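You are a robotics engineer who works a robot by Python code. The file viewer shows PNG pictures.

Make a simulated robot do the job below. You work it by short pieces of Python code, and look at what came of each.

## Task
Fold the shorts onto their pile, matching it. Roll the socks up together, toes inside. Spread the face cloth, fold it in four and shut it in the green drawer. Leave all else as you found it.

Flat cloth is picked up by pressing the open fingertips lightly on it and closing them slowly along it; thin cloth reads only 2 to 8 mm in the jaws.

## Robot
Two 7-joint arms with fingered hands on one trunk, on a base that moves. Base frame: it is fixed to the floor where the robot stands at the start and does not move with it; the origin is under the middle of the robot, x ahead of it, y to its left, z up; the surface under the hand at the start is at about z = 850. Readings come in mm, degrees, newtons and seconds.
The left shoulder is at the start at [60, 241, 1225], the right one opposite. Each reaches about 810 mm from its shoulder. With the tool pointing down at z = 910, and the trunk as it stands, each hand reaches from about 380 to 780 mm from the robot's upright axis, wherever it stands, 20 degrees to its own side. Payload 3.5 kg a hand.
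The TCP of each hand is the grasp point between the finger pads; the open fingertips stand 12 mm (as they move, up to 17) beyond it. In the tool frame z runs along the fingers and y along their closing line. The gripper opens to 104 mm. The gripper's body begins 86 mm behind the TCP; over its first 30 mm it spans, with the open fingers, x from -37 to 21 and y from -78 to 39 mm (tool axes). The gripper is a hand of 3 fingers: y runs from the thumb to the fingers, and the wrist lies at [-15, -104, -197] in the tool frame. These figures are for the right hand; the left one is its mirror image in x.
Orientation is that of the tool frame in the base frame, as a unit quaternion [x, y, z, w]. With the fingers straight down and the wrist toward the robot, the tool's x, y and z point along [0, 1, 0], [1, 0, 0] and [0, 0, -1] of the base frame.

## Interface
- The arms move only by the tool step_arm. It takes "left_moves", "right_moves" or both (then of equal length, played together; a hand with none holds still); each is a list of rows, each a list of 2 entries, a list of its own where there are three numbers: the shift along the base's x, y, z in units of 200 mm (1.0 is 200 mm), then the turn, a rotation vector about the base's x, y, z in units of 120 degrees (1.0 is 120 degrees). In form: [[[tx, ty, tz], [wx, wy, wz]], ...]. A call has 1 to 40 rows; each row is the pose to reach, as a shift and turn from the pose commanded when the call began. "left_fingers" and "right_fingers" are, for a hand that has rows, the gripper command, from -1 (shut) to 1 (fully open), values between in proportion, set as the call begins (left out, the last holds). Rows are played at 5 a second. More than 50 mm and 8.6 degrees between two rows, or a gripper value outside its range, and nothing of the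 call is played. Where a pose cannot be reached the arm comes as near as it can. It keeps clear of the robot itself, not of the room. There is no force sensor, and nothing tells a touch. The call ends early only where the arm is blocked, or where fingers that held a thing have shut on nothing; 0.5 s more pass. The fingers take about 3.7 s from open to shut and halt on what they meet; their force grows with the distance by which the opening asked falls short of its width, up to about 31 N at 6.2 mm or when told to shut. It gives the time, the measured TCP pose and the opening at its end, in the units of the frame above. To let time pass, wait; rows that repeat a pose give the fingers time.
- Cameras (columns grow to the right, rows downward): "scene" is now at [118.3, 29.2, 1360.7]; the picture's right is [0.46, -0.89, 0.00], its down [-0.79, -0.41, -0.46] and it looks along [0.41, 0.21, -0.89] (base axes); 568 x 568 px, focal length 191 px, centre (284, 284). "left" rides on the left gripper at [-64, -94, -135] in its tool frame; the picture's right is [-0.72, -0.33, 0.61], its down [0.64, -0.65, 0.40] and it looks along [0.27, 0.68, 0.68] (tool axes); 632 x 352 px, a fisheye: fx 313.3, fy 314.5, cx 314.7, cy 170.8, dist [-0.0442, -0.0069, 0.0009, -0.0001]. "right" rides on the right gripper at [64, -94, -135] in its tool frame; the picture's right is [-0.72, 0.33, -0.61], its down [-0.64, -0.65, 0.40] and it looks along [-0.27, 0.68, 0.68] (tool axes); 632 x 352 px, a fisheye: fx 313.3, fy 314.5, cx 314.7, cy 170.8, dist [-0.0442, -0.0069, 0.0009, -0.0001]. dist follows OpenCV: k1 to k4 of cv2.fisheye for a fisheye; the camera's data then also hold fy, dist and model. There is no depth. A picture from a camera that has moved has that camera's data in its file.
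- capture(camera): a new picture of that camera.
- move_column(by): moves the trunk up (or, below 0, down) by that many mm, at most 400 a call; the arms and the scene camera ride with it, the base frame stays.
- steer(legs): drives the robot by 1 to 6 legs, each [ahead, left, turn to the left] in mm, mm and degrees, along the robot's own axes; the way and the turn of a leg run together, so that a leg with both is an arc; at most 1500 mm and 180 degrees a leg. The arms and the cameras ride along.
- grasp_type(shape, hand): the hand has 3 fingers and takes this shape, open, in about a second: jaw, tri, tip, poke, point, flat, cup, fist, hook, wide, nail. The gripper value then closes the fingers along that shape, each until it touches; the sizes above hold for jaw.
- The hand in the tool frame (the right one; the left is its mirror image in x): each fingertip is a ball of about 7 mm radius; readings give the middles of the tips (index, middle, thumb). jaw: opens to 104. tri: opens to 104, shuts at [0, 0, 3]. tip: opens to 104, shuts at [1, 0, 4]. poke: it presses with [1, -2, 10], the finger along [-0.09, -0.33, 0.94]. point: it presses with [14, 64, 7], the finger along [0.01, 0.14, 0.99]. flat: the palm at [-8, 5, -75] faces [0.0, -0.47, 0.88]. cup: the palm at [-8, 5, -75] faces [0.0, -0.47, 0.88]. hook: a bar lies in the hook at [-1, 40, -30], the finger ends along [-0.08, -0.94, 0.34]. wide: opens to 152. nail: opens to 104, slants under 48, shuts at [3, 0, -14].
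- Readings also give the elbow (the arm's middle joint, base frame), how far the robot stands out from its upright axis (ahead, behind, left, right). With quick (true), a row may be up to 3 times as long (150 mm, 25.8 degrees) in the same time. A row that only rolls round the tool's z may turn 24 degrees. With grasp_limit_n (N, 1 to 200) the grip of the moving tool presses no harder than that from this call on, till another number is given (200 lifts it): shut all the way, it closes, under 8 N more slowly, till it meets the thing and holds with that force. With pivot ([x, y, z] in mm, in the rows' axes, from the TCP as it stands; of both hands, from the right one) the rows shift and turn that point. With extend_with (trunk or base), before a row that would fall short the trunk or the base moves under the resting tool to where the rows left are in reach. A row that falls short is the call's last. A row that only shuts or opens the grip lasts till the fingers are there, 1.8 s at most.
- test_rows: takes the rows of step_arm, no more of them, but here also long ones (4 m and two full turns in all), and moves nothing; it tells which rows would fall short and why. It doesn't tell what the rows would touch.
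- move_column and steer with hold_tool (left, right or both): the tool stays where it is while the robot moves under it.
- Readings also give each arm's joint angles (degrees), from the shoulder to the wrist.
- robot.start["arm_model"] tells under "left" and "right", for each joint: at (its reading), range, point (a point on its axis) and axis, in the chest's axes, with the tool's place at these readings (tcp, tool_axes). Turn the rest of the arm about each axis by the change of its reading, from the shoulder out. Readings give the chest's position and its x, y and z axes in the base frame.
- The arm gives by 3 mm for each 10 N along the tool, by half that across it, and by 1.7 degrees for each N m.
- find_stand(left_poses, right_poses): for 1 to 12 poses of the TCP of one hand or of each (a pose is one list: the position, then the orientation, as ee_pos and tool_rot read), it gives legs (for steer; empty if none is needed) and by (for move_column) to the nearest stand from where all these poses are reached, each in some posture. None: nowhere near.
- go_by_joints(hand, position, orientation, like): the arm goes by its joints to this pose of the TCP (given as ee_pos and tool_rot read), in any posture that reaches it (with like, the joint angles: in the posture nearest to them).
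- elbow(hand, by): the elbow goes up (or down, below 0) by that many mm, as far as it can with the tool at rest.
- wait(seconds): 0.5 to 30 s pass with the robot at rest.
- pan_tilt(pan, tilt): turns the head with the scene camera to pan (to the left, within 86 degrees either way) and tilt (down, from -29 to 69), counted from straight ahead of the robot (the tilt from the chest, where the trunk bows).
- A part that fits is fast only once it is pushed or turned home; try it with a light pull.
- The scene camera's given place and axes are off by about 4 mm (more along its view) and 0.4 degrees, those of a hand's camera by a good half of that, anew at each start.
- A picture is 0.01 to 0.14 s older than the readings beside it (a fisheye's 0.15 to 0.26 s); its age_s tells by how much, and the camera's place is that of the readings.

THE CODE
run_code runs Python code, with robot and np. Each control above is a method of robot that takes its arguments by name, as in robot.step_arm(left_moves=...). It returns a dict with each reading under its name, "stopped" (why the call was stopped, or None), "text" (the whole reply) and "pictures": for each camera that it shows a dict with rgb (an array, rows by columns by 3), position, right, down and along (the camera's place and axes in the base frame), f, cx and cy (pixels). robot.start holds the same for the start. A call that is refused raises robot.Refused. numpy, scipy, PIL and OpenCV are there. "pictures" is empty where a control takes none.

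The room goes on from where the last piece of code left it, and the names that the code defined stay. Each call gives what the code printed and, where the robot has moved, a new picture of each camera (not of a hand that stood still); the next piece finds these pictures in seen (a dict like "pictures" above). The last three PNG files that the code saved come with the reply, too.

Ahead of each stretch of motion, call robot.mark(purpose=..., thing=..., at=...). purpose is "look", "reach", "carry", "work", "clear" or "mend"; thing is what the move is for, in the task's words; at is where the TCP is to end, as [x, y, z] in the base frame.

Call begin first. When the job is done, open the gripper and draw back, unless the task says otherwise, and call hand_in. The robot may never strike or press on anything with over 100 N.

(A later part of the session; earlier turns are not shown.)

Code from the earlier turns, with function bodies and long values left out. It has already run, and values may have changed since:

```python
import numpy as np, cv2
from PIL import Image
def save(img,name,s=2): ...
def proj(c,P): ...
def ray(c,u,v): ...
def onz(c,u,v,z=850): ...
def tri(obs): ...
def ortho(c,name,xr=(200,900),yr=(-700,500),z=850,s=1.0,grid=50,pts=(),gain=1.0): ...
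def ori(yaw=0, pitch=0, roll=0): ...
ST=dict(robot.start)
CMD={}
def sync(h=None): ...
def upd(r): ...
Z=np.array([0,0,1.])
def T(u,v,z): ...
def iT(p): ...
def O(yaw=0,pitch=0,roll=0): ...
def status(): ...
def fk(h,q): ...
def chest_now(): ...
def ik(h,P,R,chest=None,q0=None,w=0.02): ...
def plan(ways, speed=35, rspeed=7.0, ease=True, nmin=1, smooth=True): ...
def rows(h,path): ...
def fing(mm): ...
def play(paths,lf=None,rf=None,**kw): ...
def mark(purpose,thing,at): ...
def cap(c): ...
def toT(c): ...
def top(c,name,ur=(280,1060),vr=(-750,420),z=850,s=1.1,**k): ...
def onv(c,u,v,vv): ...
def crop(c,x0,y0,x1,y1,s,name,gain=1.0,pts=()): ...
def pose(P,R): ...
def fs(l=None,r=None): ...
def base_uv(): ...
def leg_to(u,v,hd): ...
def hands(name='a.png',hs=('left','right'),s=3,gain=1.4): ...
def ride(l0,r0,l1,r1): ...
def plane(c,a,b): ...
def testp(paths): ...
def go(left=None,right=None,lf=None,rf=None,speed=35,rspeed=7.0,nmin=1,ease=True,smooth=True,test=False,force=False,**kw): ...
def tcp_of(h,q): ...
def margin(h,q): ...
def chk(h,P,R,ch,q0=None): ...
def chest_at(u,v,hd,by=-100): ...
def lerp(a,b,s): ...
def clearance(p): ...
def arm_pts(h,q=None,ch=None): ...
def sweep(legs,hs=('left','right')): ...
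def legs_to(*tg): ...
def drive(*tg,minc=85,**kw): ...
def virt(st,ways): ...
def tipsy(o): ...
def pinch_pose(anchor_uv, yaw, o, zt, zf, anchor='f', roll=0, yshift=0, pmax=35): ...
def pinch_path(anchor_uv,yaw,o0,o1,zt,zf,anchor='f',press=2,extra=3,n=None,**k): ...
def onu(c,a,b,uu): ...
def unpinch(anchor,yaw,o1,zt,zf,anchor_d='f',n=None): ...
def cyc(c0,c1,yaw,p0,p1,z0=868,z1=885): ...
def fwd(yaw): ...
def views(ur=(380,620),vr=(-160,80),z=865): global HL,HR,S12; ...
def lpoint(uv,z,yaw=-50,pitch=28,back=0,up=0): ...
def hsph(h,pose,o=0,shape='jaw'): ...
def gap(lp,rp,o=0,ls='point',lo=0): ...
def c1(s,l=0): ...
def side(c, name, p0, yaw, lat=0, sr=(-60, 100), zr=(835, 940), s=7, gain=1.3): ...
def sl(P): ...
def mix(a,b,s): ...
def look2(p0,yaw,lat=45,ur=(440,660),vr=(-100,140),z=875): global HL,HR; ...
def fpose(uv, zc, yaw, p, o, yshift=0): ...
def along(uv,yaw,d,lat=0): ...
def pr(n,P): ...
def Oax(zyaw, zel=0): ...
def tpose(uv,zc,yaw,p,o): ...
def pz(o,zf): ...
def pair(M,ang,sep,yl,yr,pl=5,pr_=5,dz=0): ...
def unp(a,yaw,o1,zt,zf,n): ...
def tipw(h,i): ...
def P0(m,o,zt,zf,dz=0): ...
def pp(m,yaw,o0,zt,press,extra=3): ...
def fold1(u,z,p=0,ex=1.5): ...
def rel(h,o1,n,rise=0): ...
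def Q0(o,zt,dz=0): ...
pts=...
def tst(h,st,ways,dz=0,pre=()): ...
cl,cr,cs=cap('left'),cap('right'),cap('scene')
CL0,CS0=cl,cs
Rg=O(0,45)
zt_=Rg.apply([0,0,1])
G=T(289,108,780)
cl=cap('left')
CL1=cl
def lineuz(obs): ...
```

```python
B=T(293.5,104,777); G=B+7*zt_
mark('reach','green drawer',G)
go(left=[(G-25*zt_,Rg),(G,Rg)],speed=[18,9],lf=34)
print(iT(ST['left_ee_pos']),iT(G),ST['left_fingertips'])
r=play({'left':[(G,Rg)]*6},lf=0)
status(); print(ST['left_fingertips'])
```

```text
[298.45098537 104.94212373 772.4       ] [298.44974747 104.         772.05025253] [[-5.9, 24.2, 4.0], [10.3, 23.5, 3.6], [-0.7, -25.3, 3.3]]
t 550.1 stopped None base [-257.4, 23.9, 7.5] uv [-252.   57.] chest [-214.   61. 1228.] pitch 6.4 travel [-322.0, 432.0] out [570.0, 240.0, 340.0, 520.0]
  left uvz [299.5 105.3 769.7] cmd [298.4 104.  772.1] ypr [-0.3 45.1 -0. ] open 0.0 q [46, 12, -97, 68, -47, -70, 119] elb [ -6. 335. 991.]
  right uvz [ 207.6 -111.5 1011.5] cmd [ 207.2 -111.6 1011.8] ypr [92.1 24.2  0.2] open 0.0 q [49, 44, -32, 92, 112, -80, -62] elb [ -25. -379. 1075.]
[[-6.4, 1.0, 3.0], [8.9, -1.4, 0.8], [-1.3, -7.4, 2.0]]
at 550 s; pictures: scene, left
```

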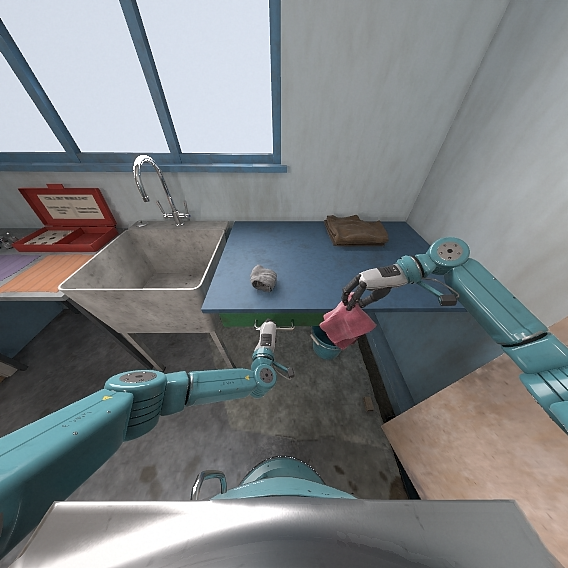

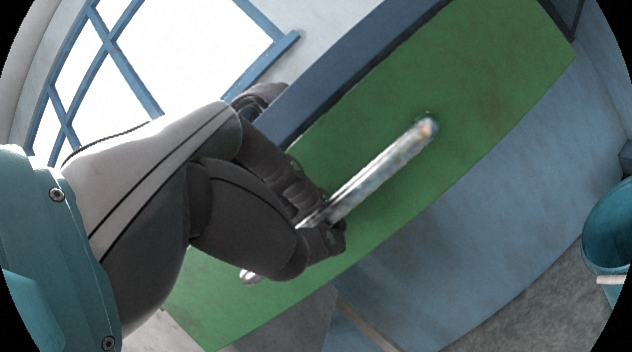

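```python
G0=G-1.0*Z
def Gd(d): return (G0-d*fwd(0),Rg)
go(left=[Gd(25),Gd(215)],test=True)
mark('work','green drawer',Gd(215)[0])
go(left=[Gd(25),Gd(190)],speed=[7,17])
cl,cr,cs=cap('left'),cap('right'),cap('scene')
crop(cs,190,290,380,420,5.5,'a.png',gain=1.4)
status(); print(ST['left_fingertips'])
```

```text
8 rows; every row is in reach
t 553.9 stopped None base [-257.4, 23.9, 7.5] uv [-252.   57.] chest [-214.   60. 1228.] pitch 6.4 travel [-322.0, 432.0] out [530.0, 240.0, 380.0, 520.0]
  left uvz [112.9 104.  770. ] cmd [108.4 104.  771.1] ypr [-0.2 45.2  0. ] open 0.0 q [33, 18, -107, 93, -58, -96, 112] elb [-71. 369. 958.]
  right uvz [ 207.8 -111.9 1011.1] cmd [ 207.2 -111.6 1011.8] ypr [92.1 24.2  0.3] open 0.0 q [49, 44, -32, 92, 112, -80, -62] elb [ -25. -379. 1075.]
[[-5.9, 3.1, 3.9], [8.1, -1.4, 1.2], [-1.2, -5.4, 1.8]]
at 554 s; pictures: scene, left, a.png
```

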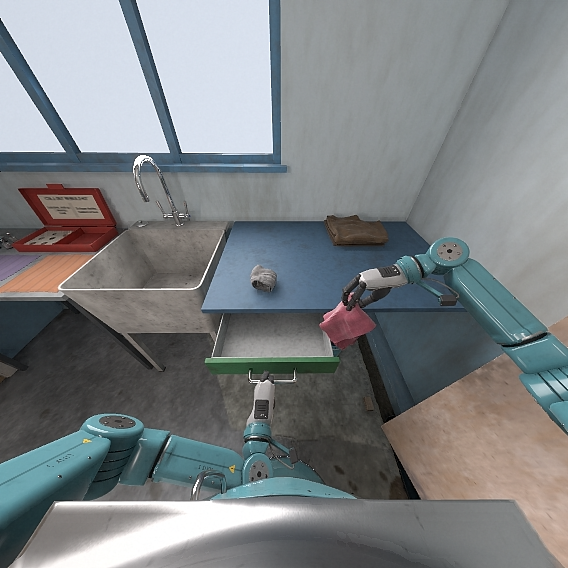

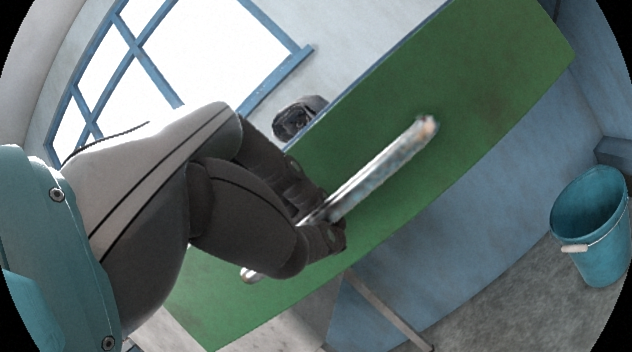

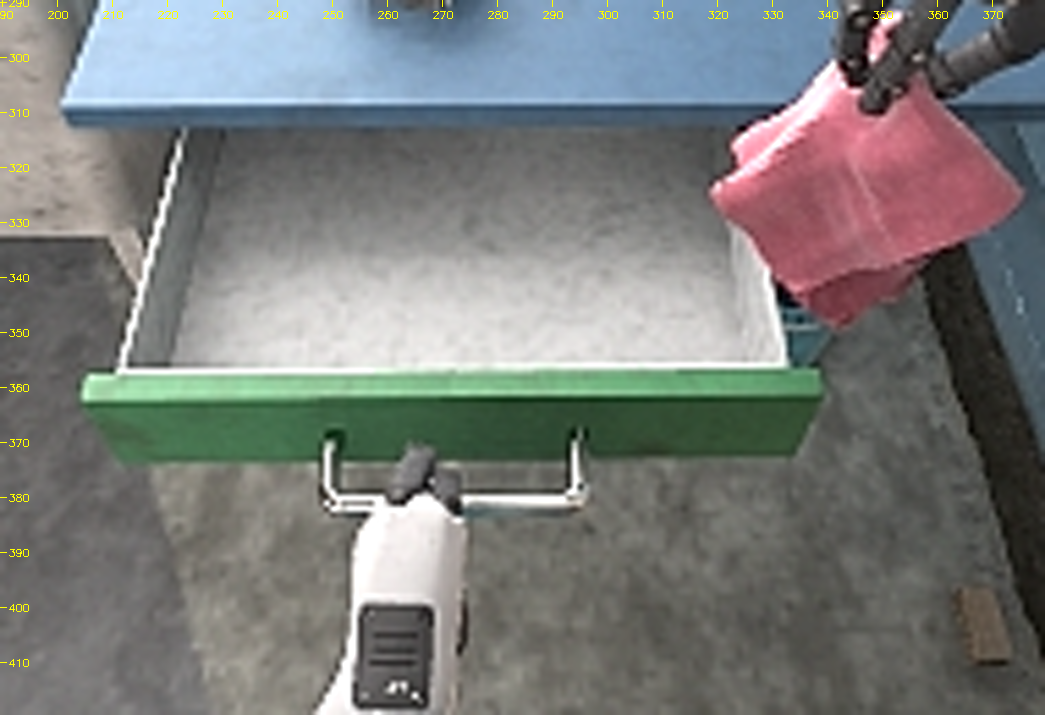

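```python
u0=iT(ST['left_ee_pos'])[0]
go(left=[Gd(196)],speed=4)
u1=iT(ST['left_ee_pos'])[0]; print(u0,u1,ST['left_fingertips'])
if u0-u1>4.5:
    go(left=[Gd(222)],speed=7,test=True)
    go(left=[Gd(222)],speed=7)
cs=cap('scene'); cr=cap('right')
crop(cs,190,290,380,420,5.5,'a.png',gain=1.4)
status(); print(ST['left_fingertips'])
```

```text
112.94721242192702 107.38984473059503 [[-5.9, 3.1, 3.9], [8.1, -1.4, 1.2], [-1.2, -5.4, 1.8]]
5 rows; every row is in reach
t 555.8 stopped None base [-257.4, 23.9, 7.5] uv [-252.   57.] chest [-214.   60. 1228.] pitch 6.3 travel [-322.0, 432.0] out [530.0, 240.0, 380.0, 520.0]
  left uvz [ 81.3 103.9 770. ] cmd [ 76.4 104.  771.1] ypr [-0.1 45.4 -0. ] open 0.0 q [29, 18, -108, 94, -62, -99, 111] elb [-88. 370. 951.]
  right uvz [ 207.6 -111.9 1011.3] cmd [ 207.2 -111.6 1011.8] ypr [92.1 24.2  0.2] open 0.0 q [49, 44, -32, 92, 112, -80, -62] elb [ -25. -379. 1075.]
[[-5.9, 3.1, 3.9], [8.1, -1.4, 1.2], [-1.2, -5.4, 1.8]]
at 556 s; pictures: scene, left, a.png
```

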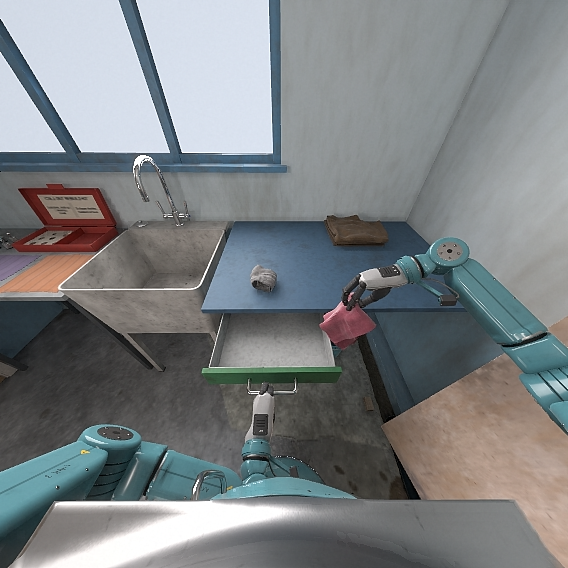

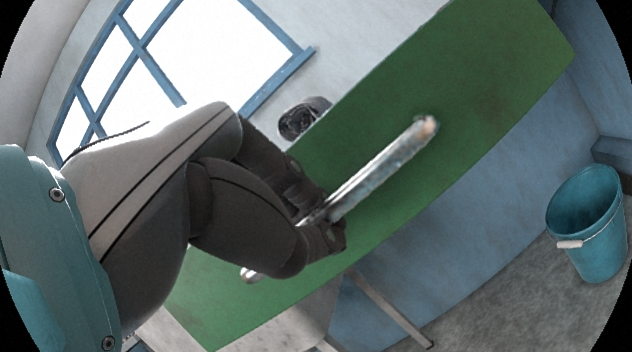

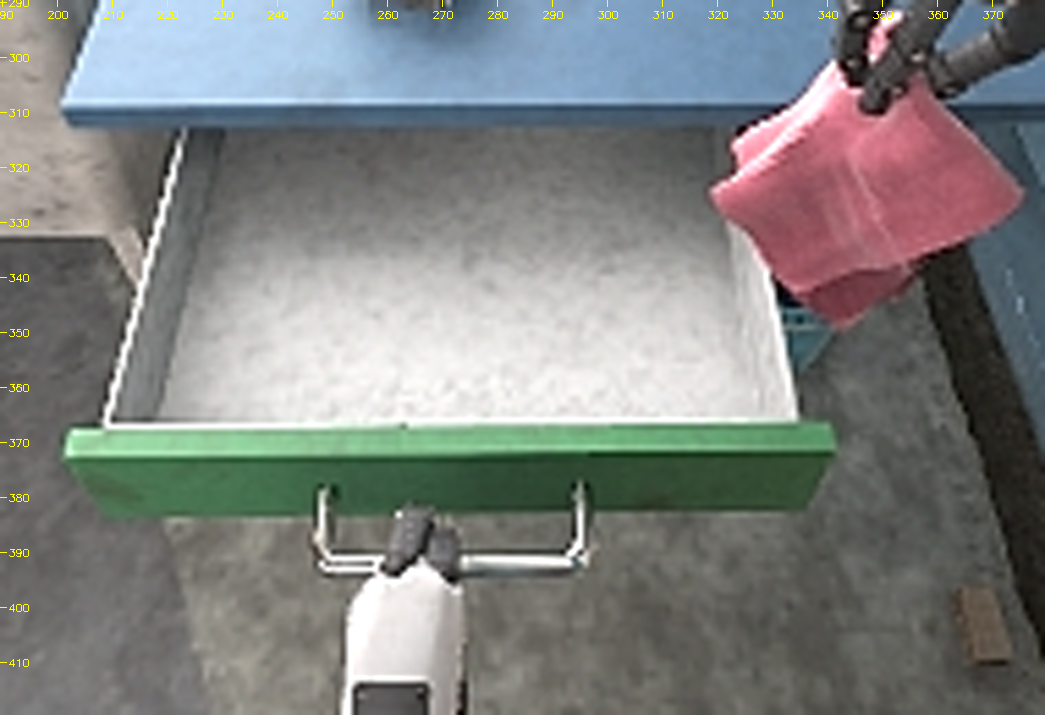

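```python
for z in (805,812,819):
    print(z,'Lwall',iT(onz(cs,210.2,364,z)).round(),iT(onz(cs,223,314,z)).round(),'Rwall',iT(onz(cs,333,364,z)).round(),'front inner',iT(onz(cs,280,366,z)).round())
for z in (735,742,750,758):
    print(z,'Lfloor',iT(onz(cs,218,364,z)).round(),iT(onz(cs,229.3,314,z)).round(),'Rfloor',iT(onz(cs,327.3,364,z)).round())
print('front top outer',iT(onz(cs,280,372,821)).round(),'inner',iT(onz(cs,280,367.3,821)).round())
Image.fromarray(cv2.resize(cr['rgb'],None,fx=2,fy=2,interpolation=cv2.INTER_CUBIC)).save('b.png')
```

```text
805 Lwall [140. 285. 805.] [329. 289. 805.] Rwall [139. -90. 805.] front inner [133.  72. 805.]
812 Lwall [137. 283. 812.] [324. 286. 812.] Rwall [136. -88. 812.] front inner [130.  72. 812.]
819 Lwall [134. 280. 819.] [318. 284. 819.] Rwall [133. -86. 819.] front inner [127.  72. 819.]
735 Lfloor [170. 286. 735.] [382. 290. 735.] Rfloor [169. -88. 735.]
742 Lfloor [167. 283. 742.] [376. 288. 742.] Rfloor [166. -87. 742.]
750 Lfloor [163. 281. 750.] [370. 285. 750.] Rfloor [163. -85. 750.]
758 Lfloor [160. 278. 758.] [364. 282. 758.] Rfloor [159. -83. 758.]
front top outer [109.  71. 821.] inner [123.  72. 821.]
at 556 s; pictures: b.png
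```

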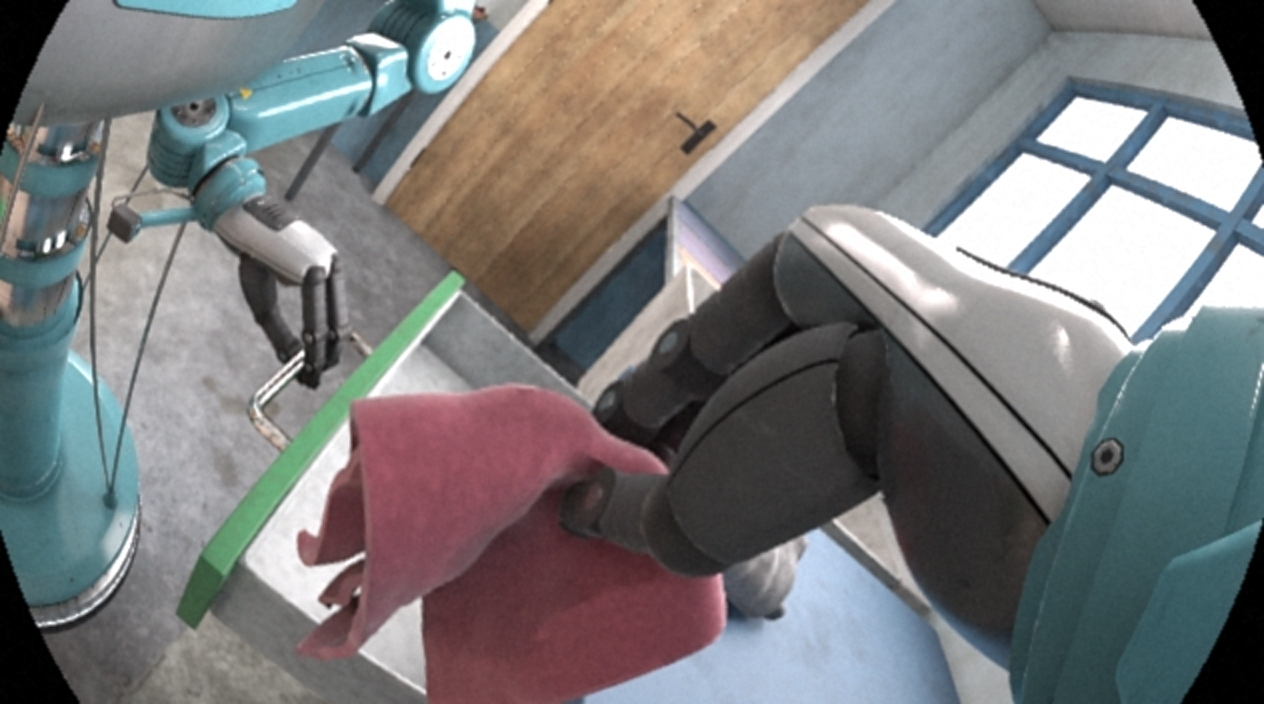

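```python
def onv(c,x,y,v):
    p=iT(c['position']); d=iT(c['position']+100*ray(c,x,y))-p; return (p+d*(v-p[1])/d[1]).round(1)
crop(cr,170,120,280,210,8,'a.png',gain=1.3,pts=[T(138,277,743),T(138,277,814),T(200,277,743)])
print(onv(cr,208,170,277),onv(cr,230,146,277),onv(cr,230,189,277))
F=743; uD=234
Dw=[(T(220,20,1000),O(91,20)),(T(uD,165,955),O(90,12)),(T(uD,205,F+165),O(90,6)),(T(uD,192,F+137),O(90,6)),(T(uD,150,F+118),O(90,10)),(T(uD,102,F+89),O(90,15)),(T(uD,62,F+56),O(90,19)),(T(uD,40,F+28),O(90,22))]
go(right=Dw,test=True)
print([round(gap(CMD['left'],w,0,'jaw',0)) for w in Dw])
q=np.array(ST['right_joint angles'])
for w in Dw:
    out=ik('right',w[0],w[1],None,q); q=out[0]; print(np.round(q),round(out[1],1),iT(out[3]).round())
```

```text
[132.4 277.  744.4] [135.5 277.  818.5] [191.4 277.  745.2]
19 rows; every row is in reach
[215, 194, 180, 158, 146, 135, 131, 134]
[ 56.  28. -43.  93.  95. -72. -47.] 0.0 [  27. -307. 1062.]
[ 63.   5. -56.  74.  78. -66. -40.] 0.0 [  67. -184. 1073.]
[ 64.  -5. -61.  60.  74. -63. -42.] 0.0 [  66. -130. 1079.]
[ 62.  -3. -61.  59.  74. -61. -45.] 0.0 [  59. -138. 1066.]
[ 56.   5. -59.  65.  78. -60. -51.] 0.0 [  47. -180. 1043.]
[ 50.  11. -54.  66.  84. -59. -63.] 0.0 [  25. -216. 1021.]
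[ 45.  14. -49.  62.  91. -60. -77.] 0.0 [   8. -232. 1007.]
[ 44.  13. -45.  53.  96. -62. -89.] 0.0 [   2. -229. 1001.]
at 556 s; pictures: scene, a.png
```

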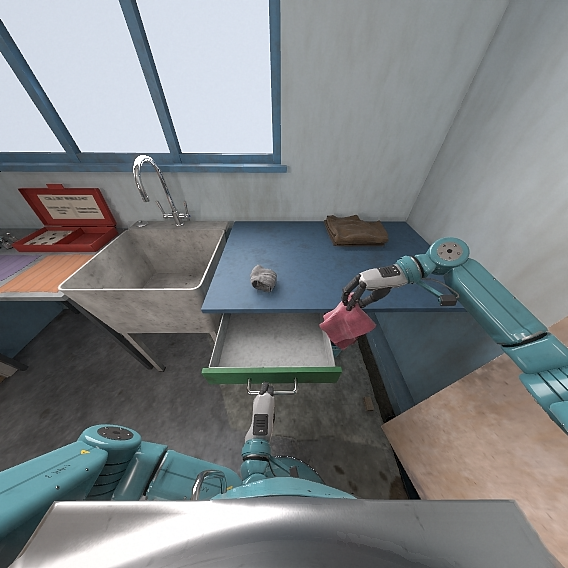

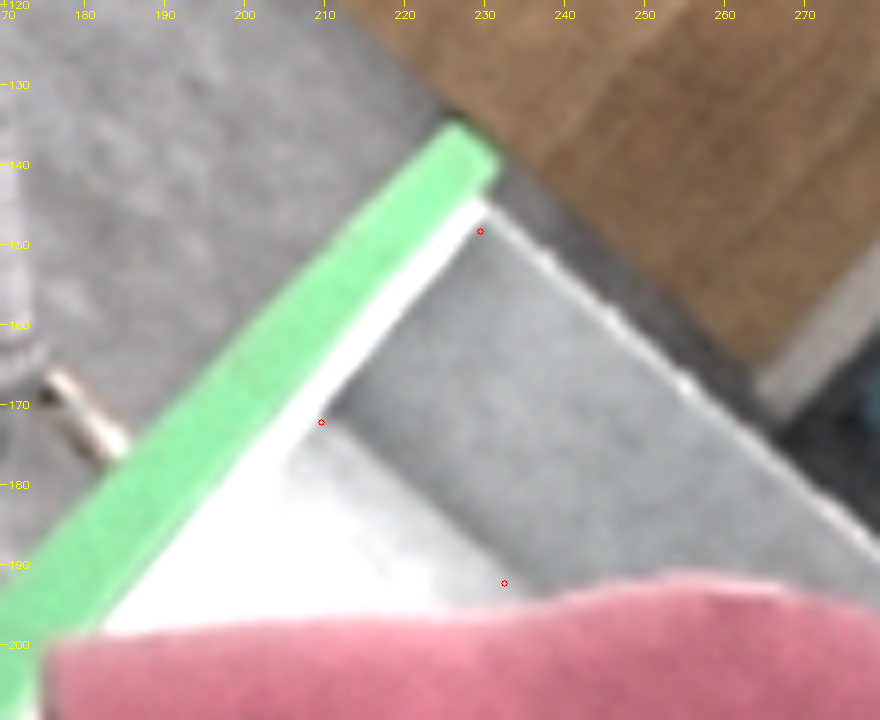

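```python
F=744
mark('carry','face cloth',Dw[-1][0])
go(right=Dw[:3],speed=[28,24,16])
cr,cs=cap('right'),cap('scene')
crop(cs,190,270,380,400,5.5,'a.png',gain=1.3)
status(); print(ST['right_fingertips'])
```

```text
t 559.9 stopped None base [-257.4, 23.9, 7.5] uv [-252.   57.] chest [-214.   60. 1228.] pitch 6.4 travel [-322.0, 432.0] out [560.0, 240.0, 380.0, 300.0]
  left uvz [ 81.2 103.9 769.9] cmd [ 76.4 104.  771.1] ypr [-0.1 45.4 -0. ] open 0.0 q [29, 18, -108, 94, -62, -99, 111] elb [-88. 370. 951.]
  right uvz [234.7 204.8 907.6] cmd [234. 205. 908.] ypr [90.1  6.   0.2] open 0.0 q [67, -4, -66, 59, 79, -60, -41] elb [  71. -134. 1089.]
[[7.0, 2.4, 3.7], [-10.4, 4.0, 5.2], [0.4, -16.6, 3.7]]
at 561 s; pictures: scene, right, a.png
```

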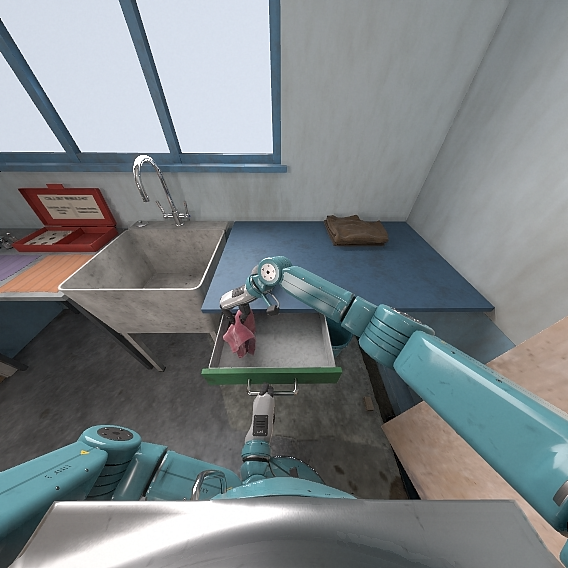

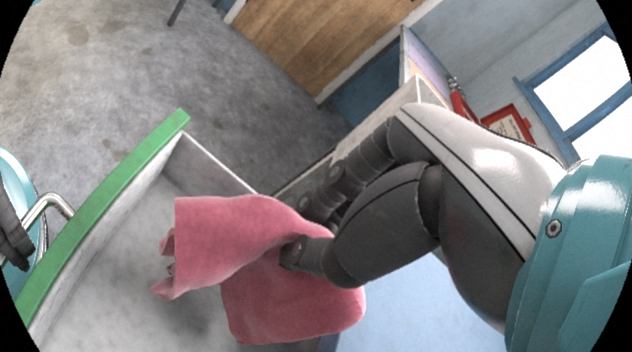

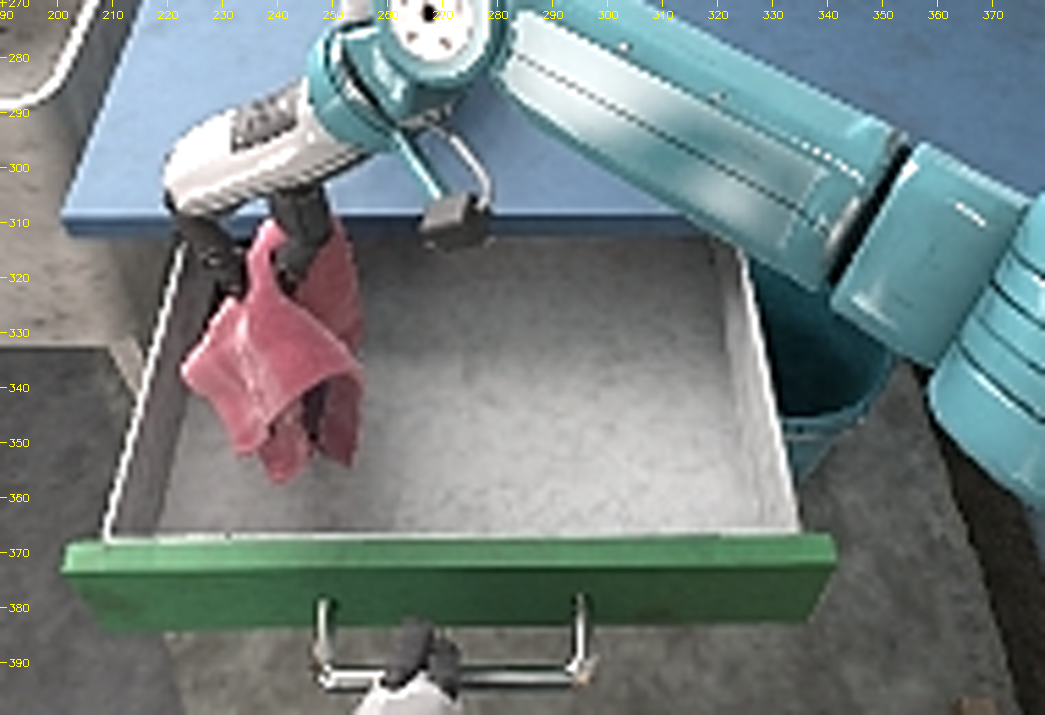

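```python
Dw2=[(T(uD,192,F+139),O(90,6)),(T(uD+2,146,F+120),O(90,11)),(T(uD+4,96,F+90),O(90,16)),(T(uD+5,56,F+56),O(90,20)),(T(uD+6,33,F+28),O(90,23))]
go(right=Dw2,test=True)
mark('carry','face cloth',Dw2[-1][0])
go(right=Dw2,speed=18)
cr,cs=cap('right'),cap('scene')
crop(cs,225,300,335,385,9,'a.png',gain=1.3)
top(cs,'b.png',ur=(120,380),vr=(-60,240),z=762,s=3)
status(); print(ST['right_fingertips'])
```

```text
8 rows; every row is in reach
t 564.4 stopped None base [-257.4, 23.9, 7.5] uv [-252.   57.] chest [-214.   60. 1229.] pitch 6.3 travel [-322.0, 432.0] out [550.0, 240.0, 380.0, 370.0]
  left uvz [ 81.  103.9 769.9] cmd [ 76.4 104.  771.1] ypr [-0.2 45.4  0.1] open 0.0 q [29, 18, -108, 94, -62, -99, 111] elb [-88. 370. 952.]
  right uvz [240.4  33.2 772. ] cmd [240.  33. 772.] ypr [89.9 23.1  0.2] open 0.0 q [46, 14, -50, 50, 104, -61, -92] elb [  11. -233. 1011.]
[[7.2, 2.6, 4.3], [-10.7, 4.7, 5.4], [0.0, -14.9, 2.8]]
at 564 s; pictures: scene, right, a.png, b.png
```

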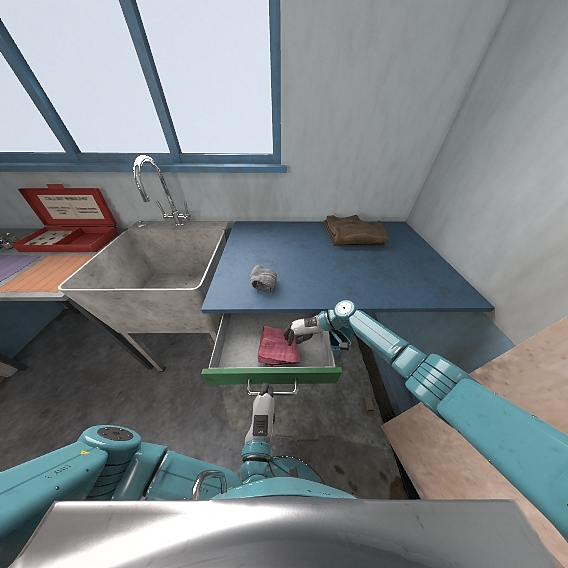

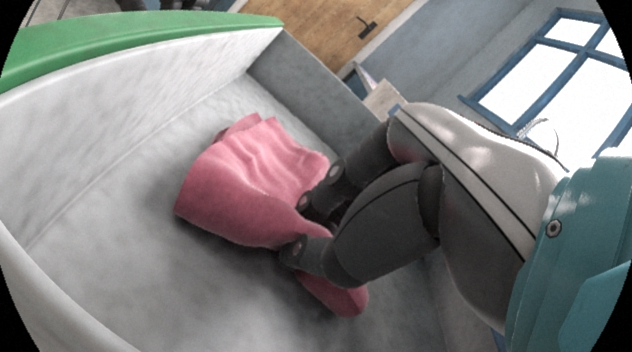

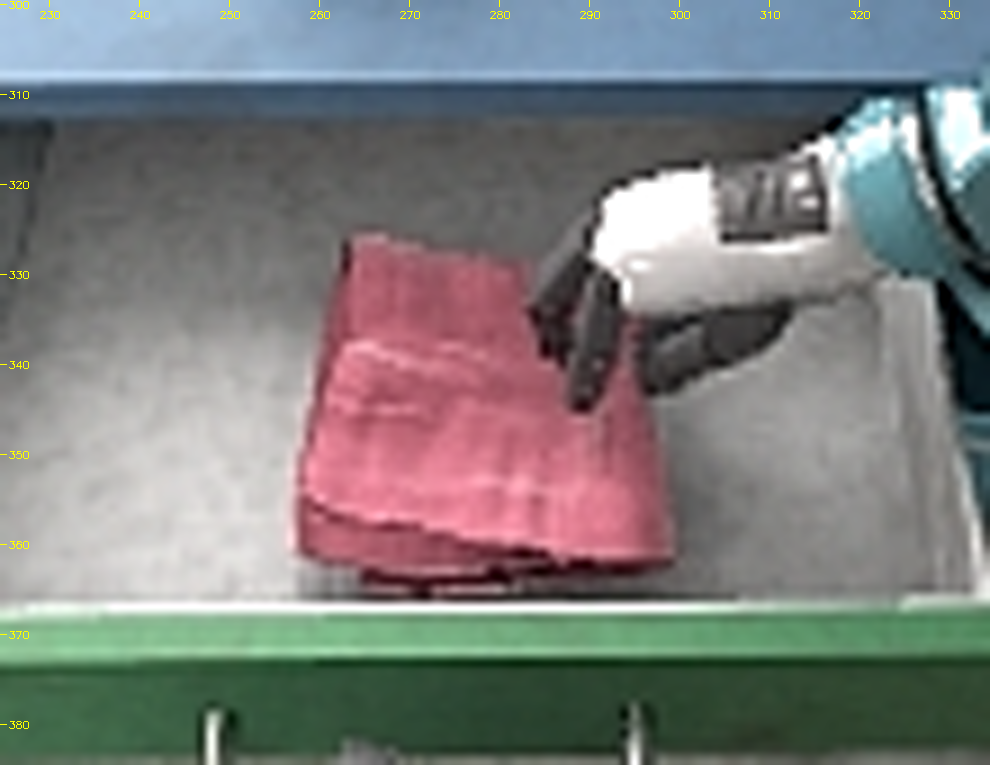

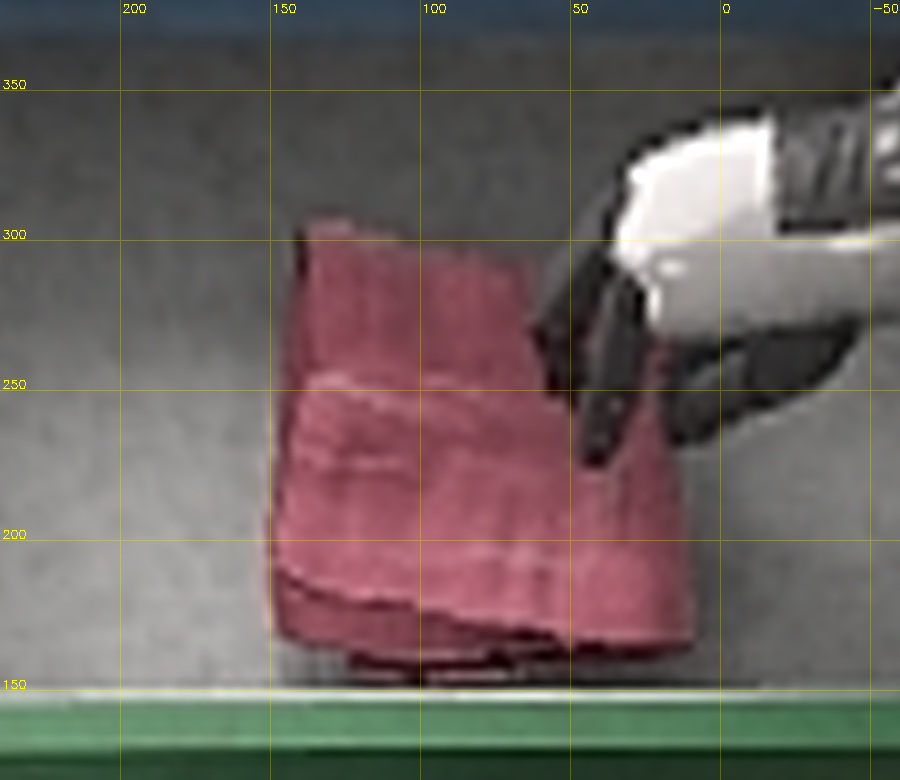

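```python
P,R=CMD['right']; lft=fwd(90)
path=[(P-lft*9*min(1,(i+1)/7)+Z*1.5*min(1,(i+1)/7),R) for i in range(8)]
up=[(P-lft*16+Z*22,O(90,20)),(T(236,22,860),O(88,14))]
go(right=[path[-1]]+up,test=True)
mark('clear','face cloth',up[-1][0])
r=play({'right':path},rf=42)
go(right=up,speed=[8,20])
cr,cs=cap('right'),cap('scene')
crop(cs,225,300,335,385,9,'a.png',gain=1.3)
top(cr,'b.png',ur=(120,380),vr=(-60,240),z=762,s=3)
status(); print(ST['right_fingertips'])
```

```text
4 rows; every row is in reach
t 568.8 stopped None base [-257.4, 23.9, 7.5] uv [-252.   57.] chest [-214.   60. 1228.] pitch 6.4 travel [-322.0, 432.0] out [550.0, 240.0, 380.0, 430.0]
  left uvz [ 81.  103.9 769.9] cmd [ 76.4 104.  771.1] ypr [-0.2 45.2  0. ] open 0.0 q [29, 18, -108, 95, -62, -99, 111] elb [-87. 371. 951.]
  right uvz [235.8  22.2 860. ] cmd [236.  22. 860.] ypr [88.  13.8  0. ] open 42.6 q [53, 26, -58, 78, 93, -59, -60] elb [  19. -291. 1044.]
[[6.4, 28.6, 3.8], [-11.9, 28.1, 4.2], [0.9, -29.6, 3.3]]
at 569 s; pictures: scene, right, a.png, b.png
```

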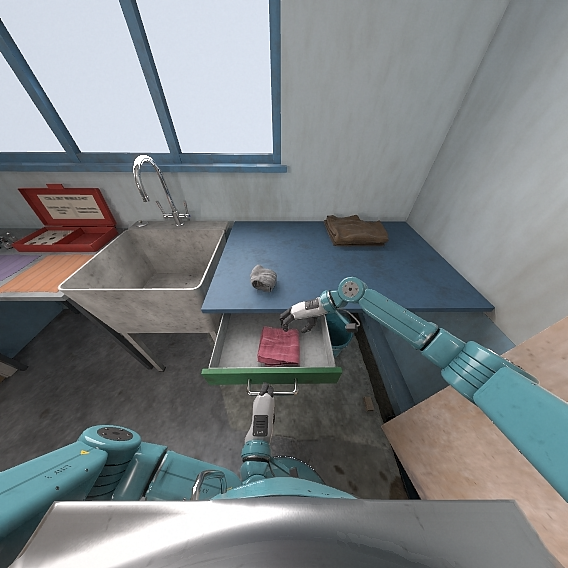

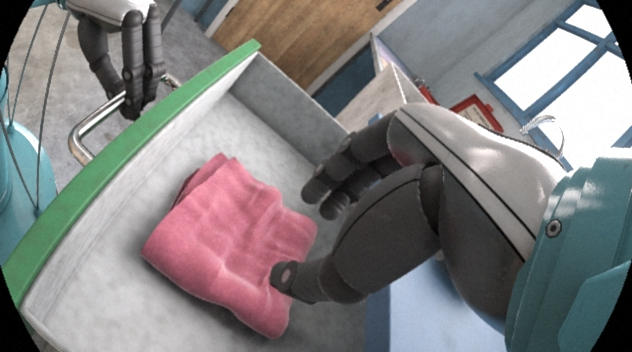

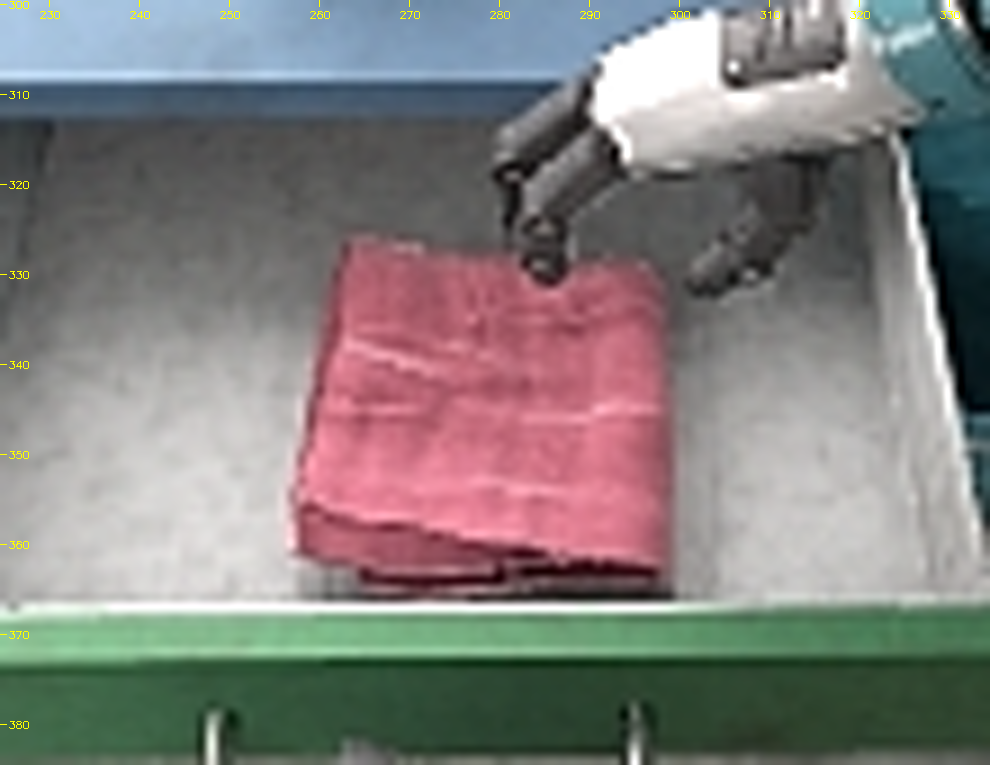

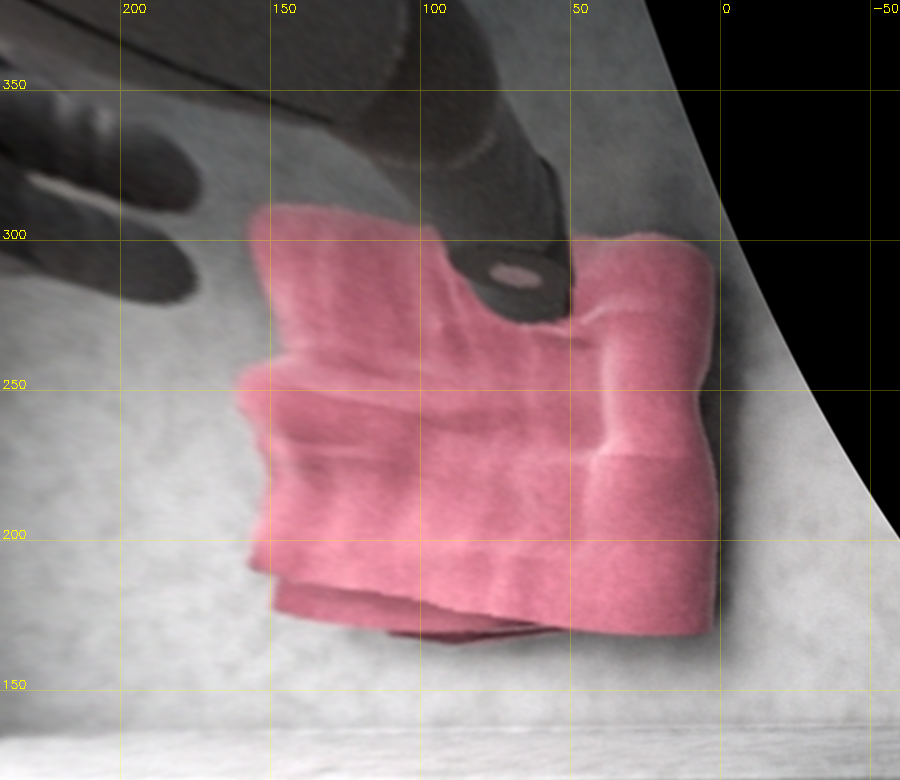

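```python
crop(cr,130,140,330,345,5,'a.png',gain=1.0)
for n,o in dict(top=[(cr,234,155.5),(cs,258,355)],L2=[(cr,219,153),(cs,257.3,361)],wave=[(cr,272,187),(cs,262.5,337.7)],spineN=[(cr,142,254),(cs,299.5,362)],farL=[(cr,317,224),(cs,263,326.5)],bot=[(cr,187,179),(cs,264.5,364)]).items():
    P,e=tri(o); print(n,iT(P).round(1),np.round(e,1))
```

```text
top [187.6 147.8 769. ] [2.1 2.1]
L2 [173.7 150.3 756. ] [2.9 2.9]
wave [238.8 134.7 782.6] [3. 3.]
spineN [170.2   8.4 751.5] [1.2 1.2]
farL [297.6 138.3 774.7] [3.5 3.5]
bot [169.4 125.6 726.7] [3.8 3.8]
at 569 s; pictures: a.png
```

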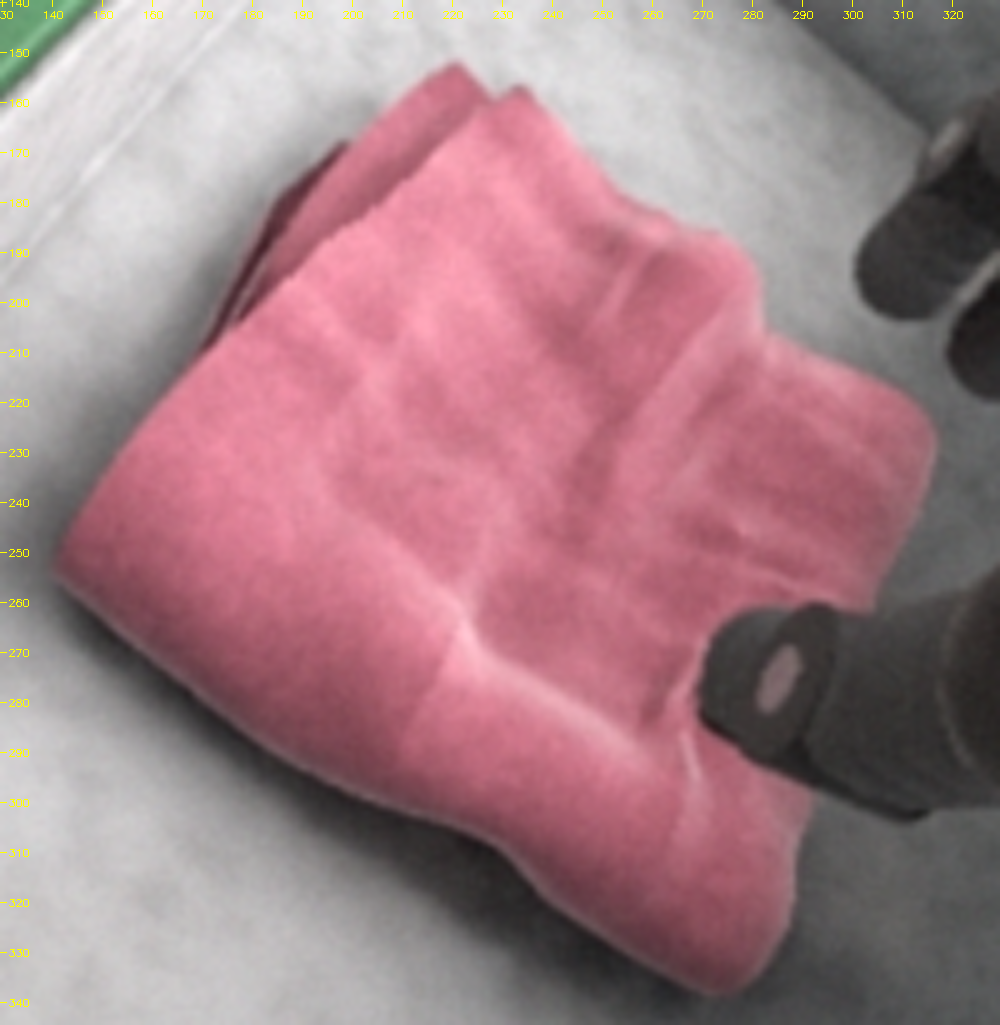

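```python
s1=fpose((212,122),792,88,-10,42); s2=fpose((211,122),768,88,-12,42); s3=fpose((197,122),768,88,-12,42); s4=fpose((197,120),800,88,-8,42)
s5=(T(222,30,880),O(84,6))
print([round(gap(CMD['left'],w,42,'jaw',0)) for w in (s1,s2,s3,s4)])
go(right=[s1,s2,s3,s4,s5],test=True)
mark('work','face cloth',s3[0])
go(right=[s1,s2,s3],speed=[20,8,4])
print(iT(tipw('right',0)),iT(tipw('right',1)),iT(tipw('right',2)))
mark('clear','face cloth',s5[0])
go(right=[s4,s5],speed=[12,22])
cr,cs=cap('right'),cap('scene')
crop(cs,225,300,335,385,9,'a.png',gain=1.3)
top(cr,'b.png',ur=(120,380),vr=(-60,240),z=762,s=3)
status()
```

```text
[106, 100, 89, 93]
10 rows; every row is in reach
[190.95349315 123.86523012 768.15875456] [209.22537974 122.70222216 767.86622595] [194.61757633  66.88346564 780.70439171]
t 574.2 stopped None base [-257.4, 23.9, 7.5] uv [-252.   57.] chest [-214.   61. 1228.] pitch 6.4 travel [-322.0, 432.0] out [530.0, 240.0, 380.0, 430.0]
  left uvz [ 80.9 103.9 769.9] cmd [ 76.4 104.  771.1] ypr [-0.2 45.2  0. ] open 0.0 q [29, 18, -108, 95, -62, -99, 111] elb [-87. 371. 951.]
  right uvz [222.1  30.1 880.4] cmd [222.  30. 880.] ypr [84.   6.   0.2] open 42.2 q [57, 28, -63, 88, 81, -59, -39] elb [  30. -296. 1060.]
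at 574 s; pictures: scene, right, a.png, b.png
```

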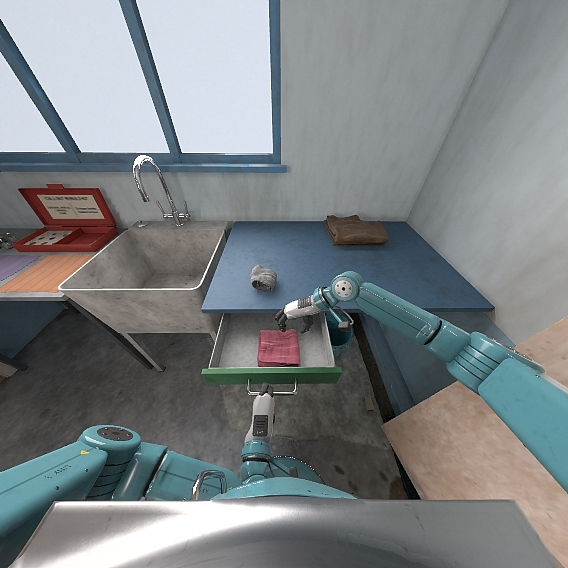

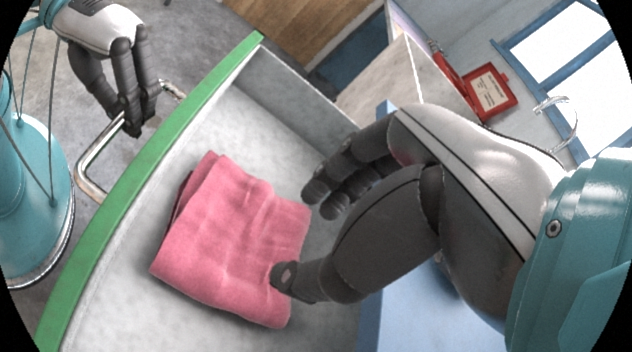

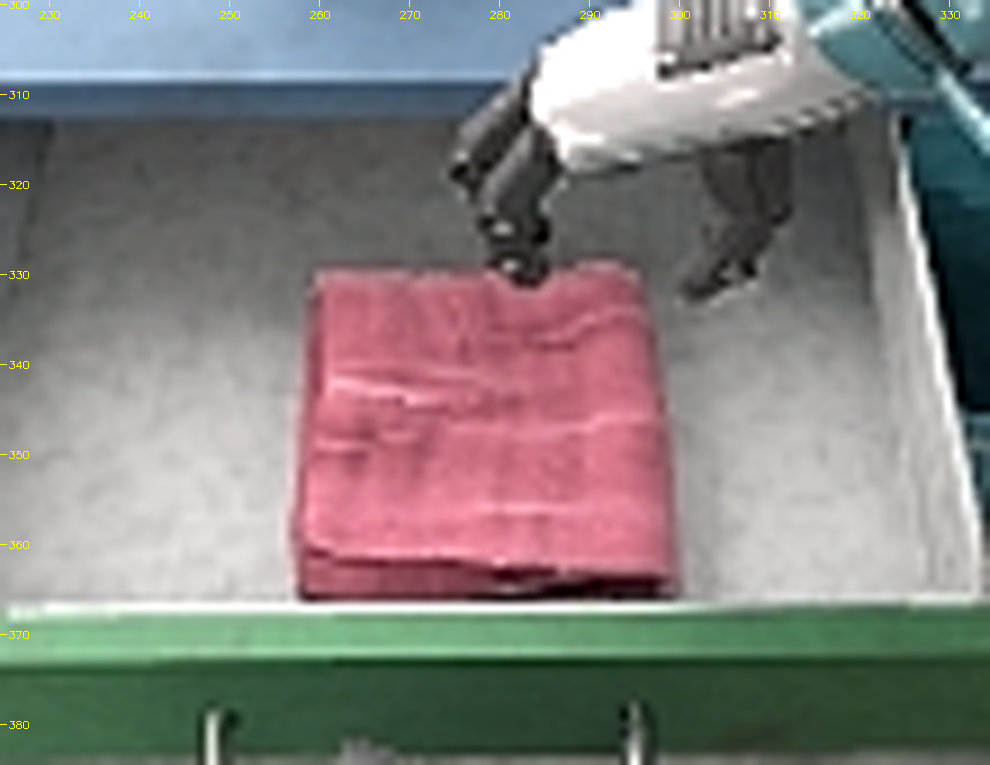

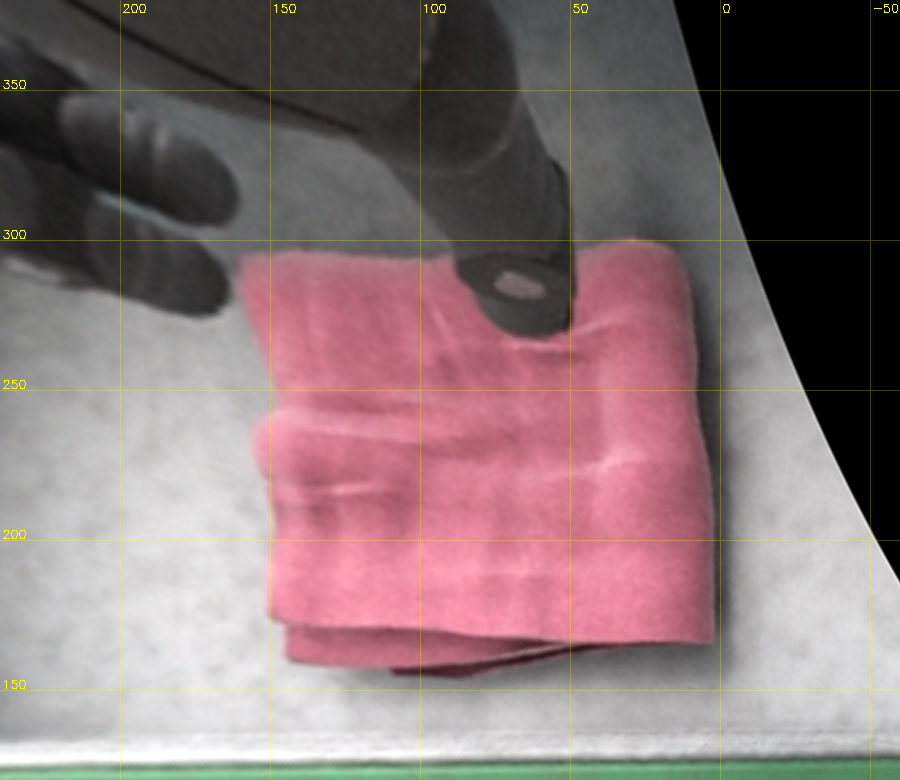

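```python
Rw=[(T(205,-20,925),O(76,6)),(T(185,-90,965),O(58,6)),(T(175,-120,980),O(45,6))]
Lw=[Gd(214),Gd(120),Gd(6)]
go(left=Lw,right=Rw,test=True)
q=np.array(ST['right_joint angles'])
for w in Rw:
    out=ik('right',w[0],w[1],None,q); q=out[0]; print(iT(out[3]).round())
mark('work','green drawer',Gd(6)[0])
go(left=Lw,right=Rw,speed=[18,18,15])
cl,cs=cap('left'),cap('scene')
status(); print(ST['left_fingertips'])
```

```text
10 rows; every row is in reach
[   5. -352. 1077.]
[ -46. -415. 1105.]
[ -72. -436. 1120.]
t 579.3 stopped None base [-257.4, 23.9, 7.5] uv [-252.   57.] chest [-213.   61. 1228.] pitch 6.4 travel [-322.0, 432.0] out [570.0, 240.0, 340.0, 570.0]
  left uvz [297.5 106.  769. ] cmd [292.4 104.  771.1] ypr [-0.  45.2 -0. ] open 0.0 q [46, 12, -97, 68, -47, -71, 119] elb [ -5. 335. 992.]
  right uvz [ 175.  -120.1  980.2] cmd [ 175. -120.  980.] ypr [45.   6.1  0.1] open 42.2 q [49, 62, -49, 129, 63, -58, 15] elb [ -74. -437. 1123.]
[[-7.1, 2.7, 4.0], [8.1, -1.4, 1.2], [-1.6, -4.9, 2.4]]
at 579 s; pictures: scene, right, left
```

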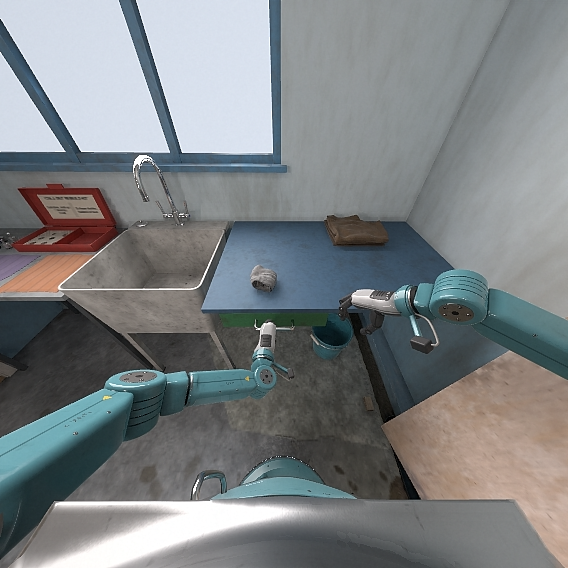

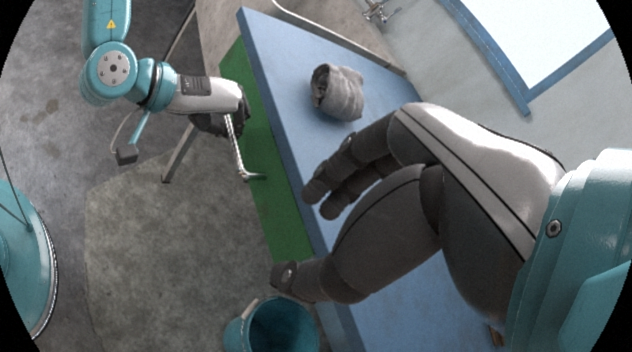

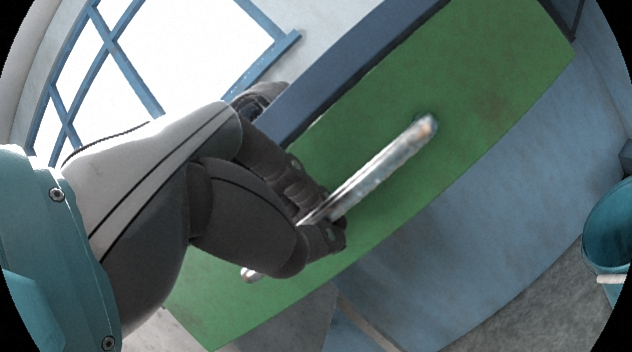

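```python
mark('work','green drawer',Gd(-4)[0])
go(left=[Gd(-4)],speed=4)
cl,cs=cap('left'),cap('scene')
status(); print(ST['left_fingertips'])
a=CS0['rgb'][290:510,360:568]; b=cs['rgb'][290:510,360:568]
Image.fromarray(cv2.resize(np.hstack([a,b]),None,fx=2.8,fy=2.8,interpolation=cv2.INTER_CUBIC)).save('a.png')
```

```text
t 580.3 stopped None base [-257.6, 23.9, 7.5] uv [-252.   57.] chest [-215.   61. 1228.] pitch 6.3 travel [-322.0, 432.0] out [570.0, 240.0, 340.0, 570.0]
  left uvz [300.3 105.2 768.9] cmd [302.4 104.  771.1] ypr [-0.2 45.2 -0.1] open 0.0 q [46, 11, -97, 67, -47, -70, 120] elb [ -5. 332. 992.]
  right uvz [ 173.6 -119.6  980.8] cmd [ 175. -120.  980.] ypr [45.   6.1  0.1] open 42.2 q [49, 62, -49, 129, 63, -58, 15] elb [ -74. -437. 1123.]
[[-6.8, 2.1, 3.4], [8.8, -3.1, -0.5], [-0.3, -5.9, 2.5]]
at 580 s; pictures: scene, a.png
```

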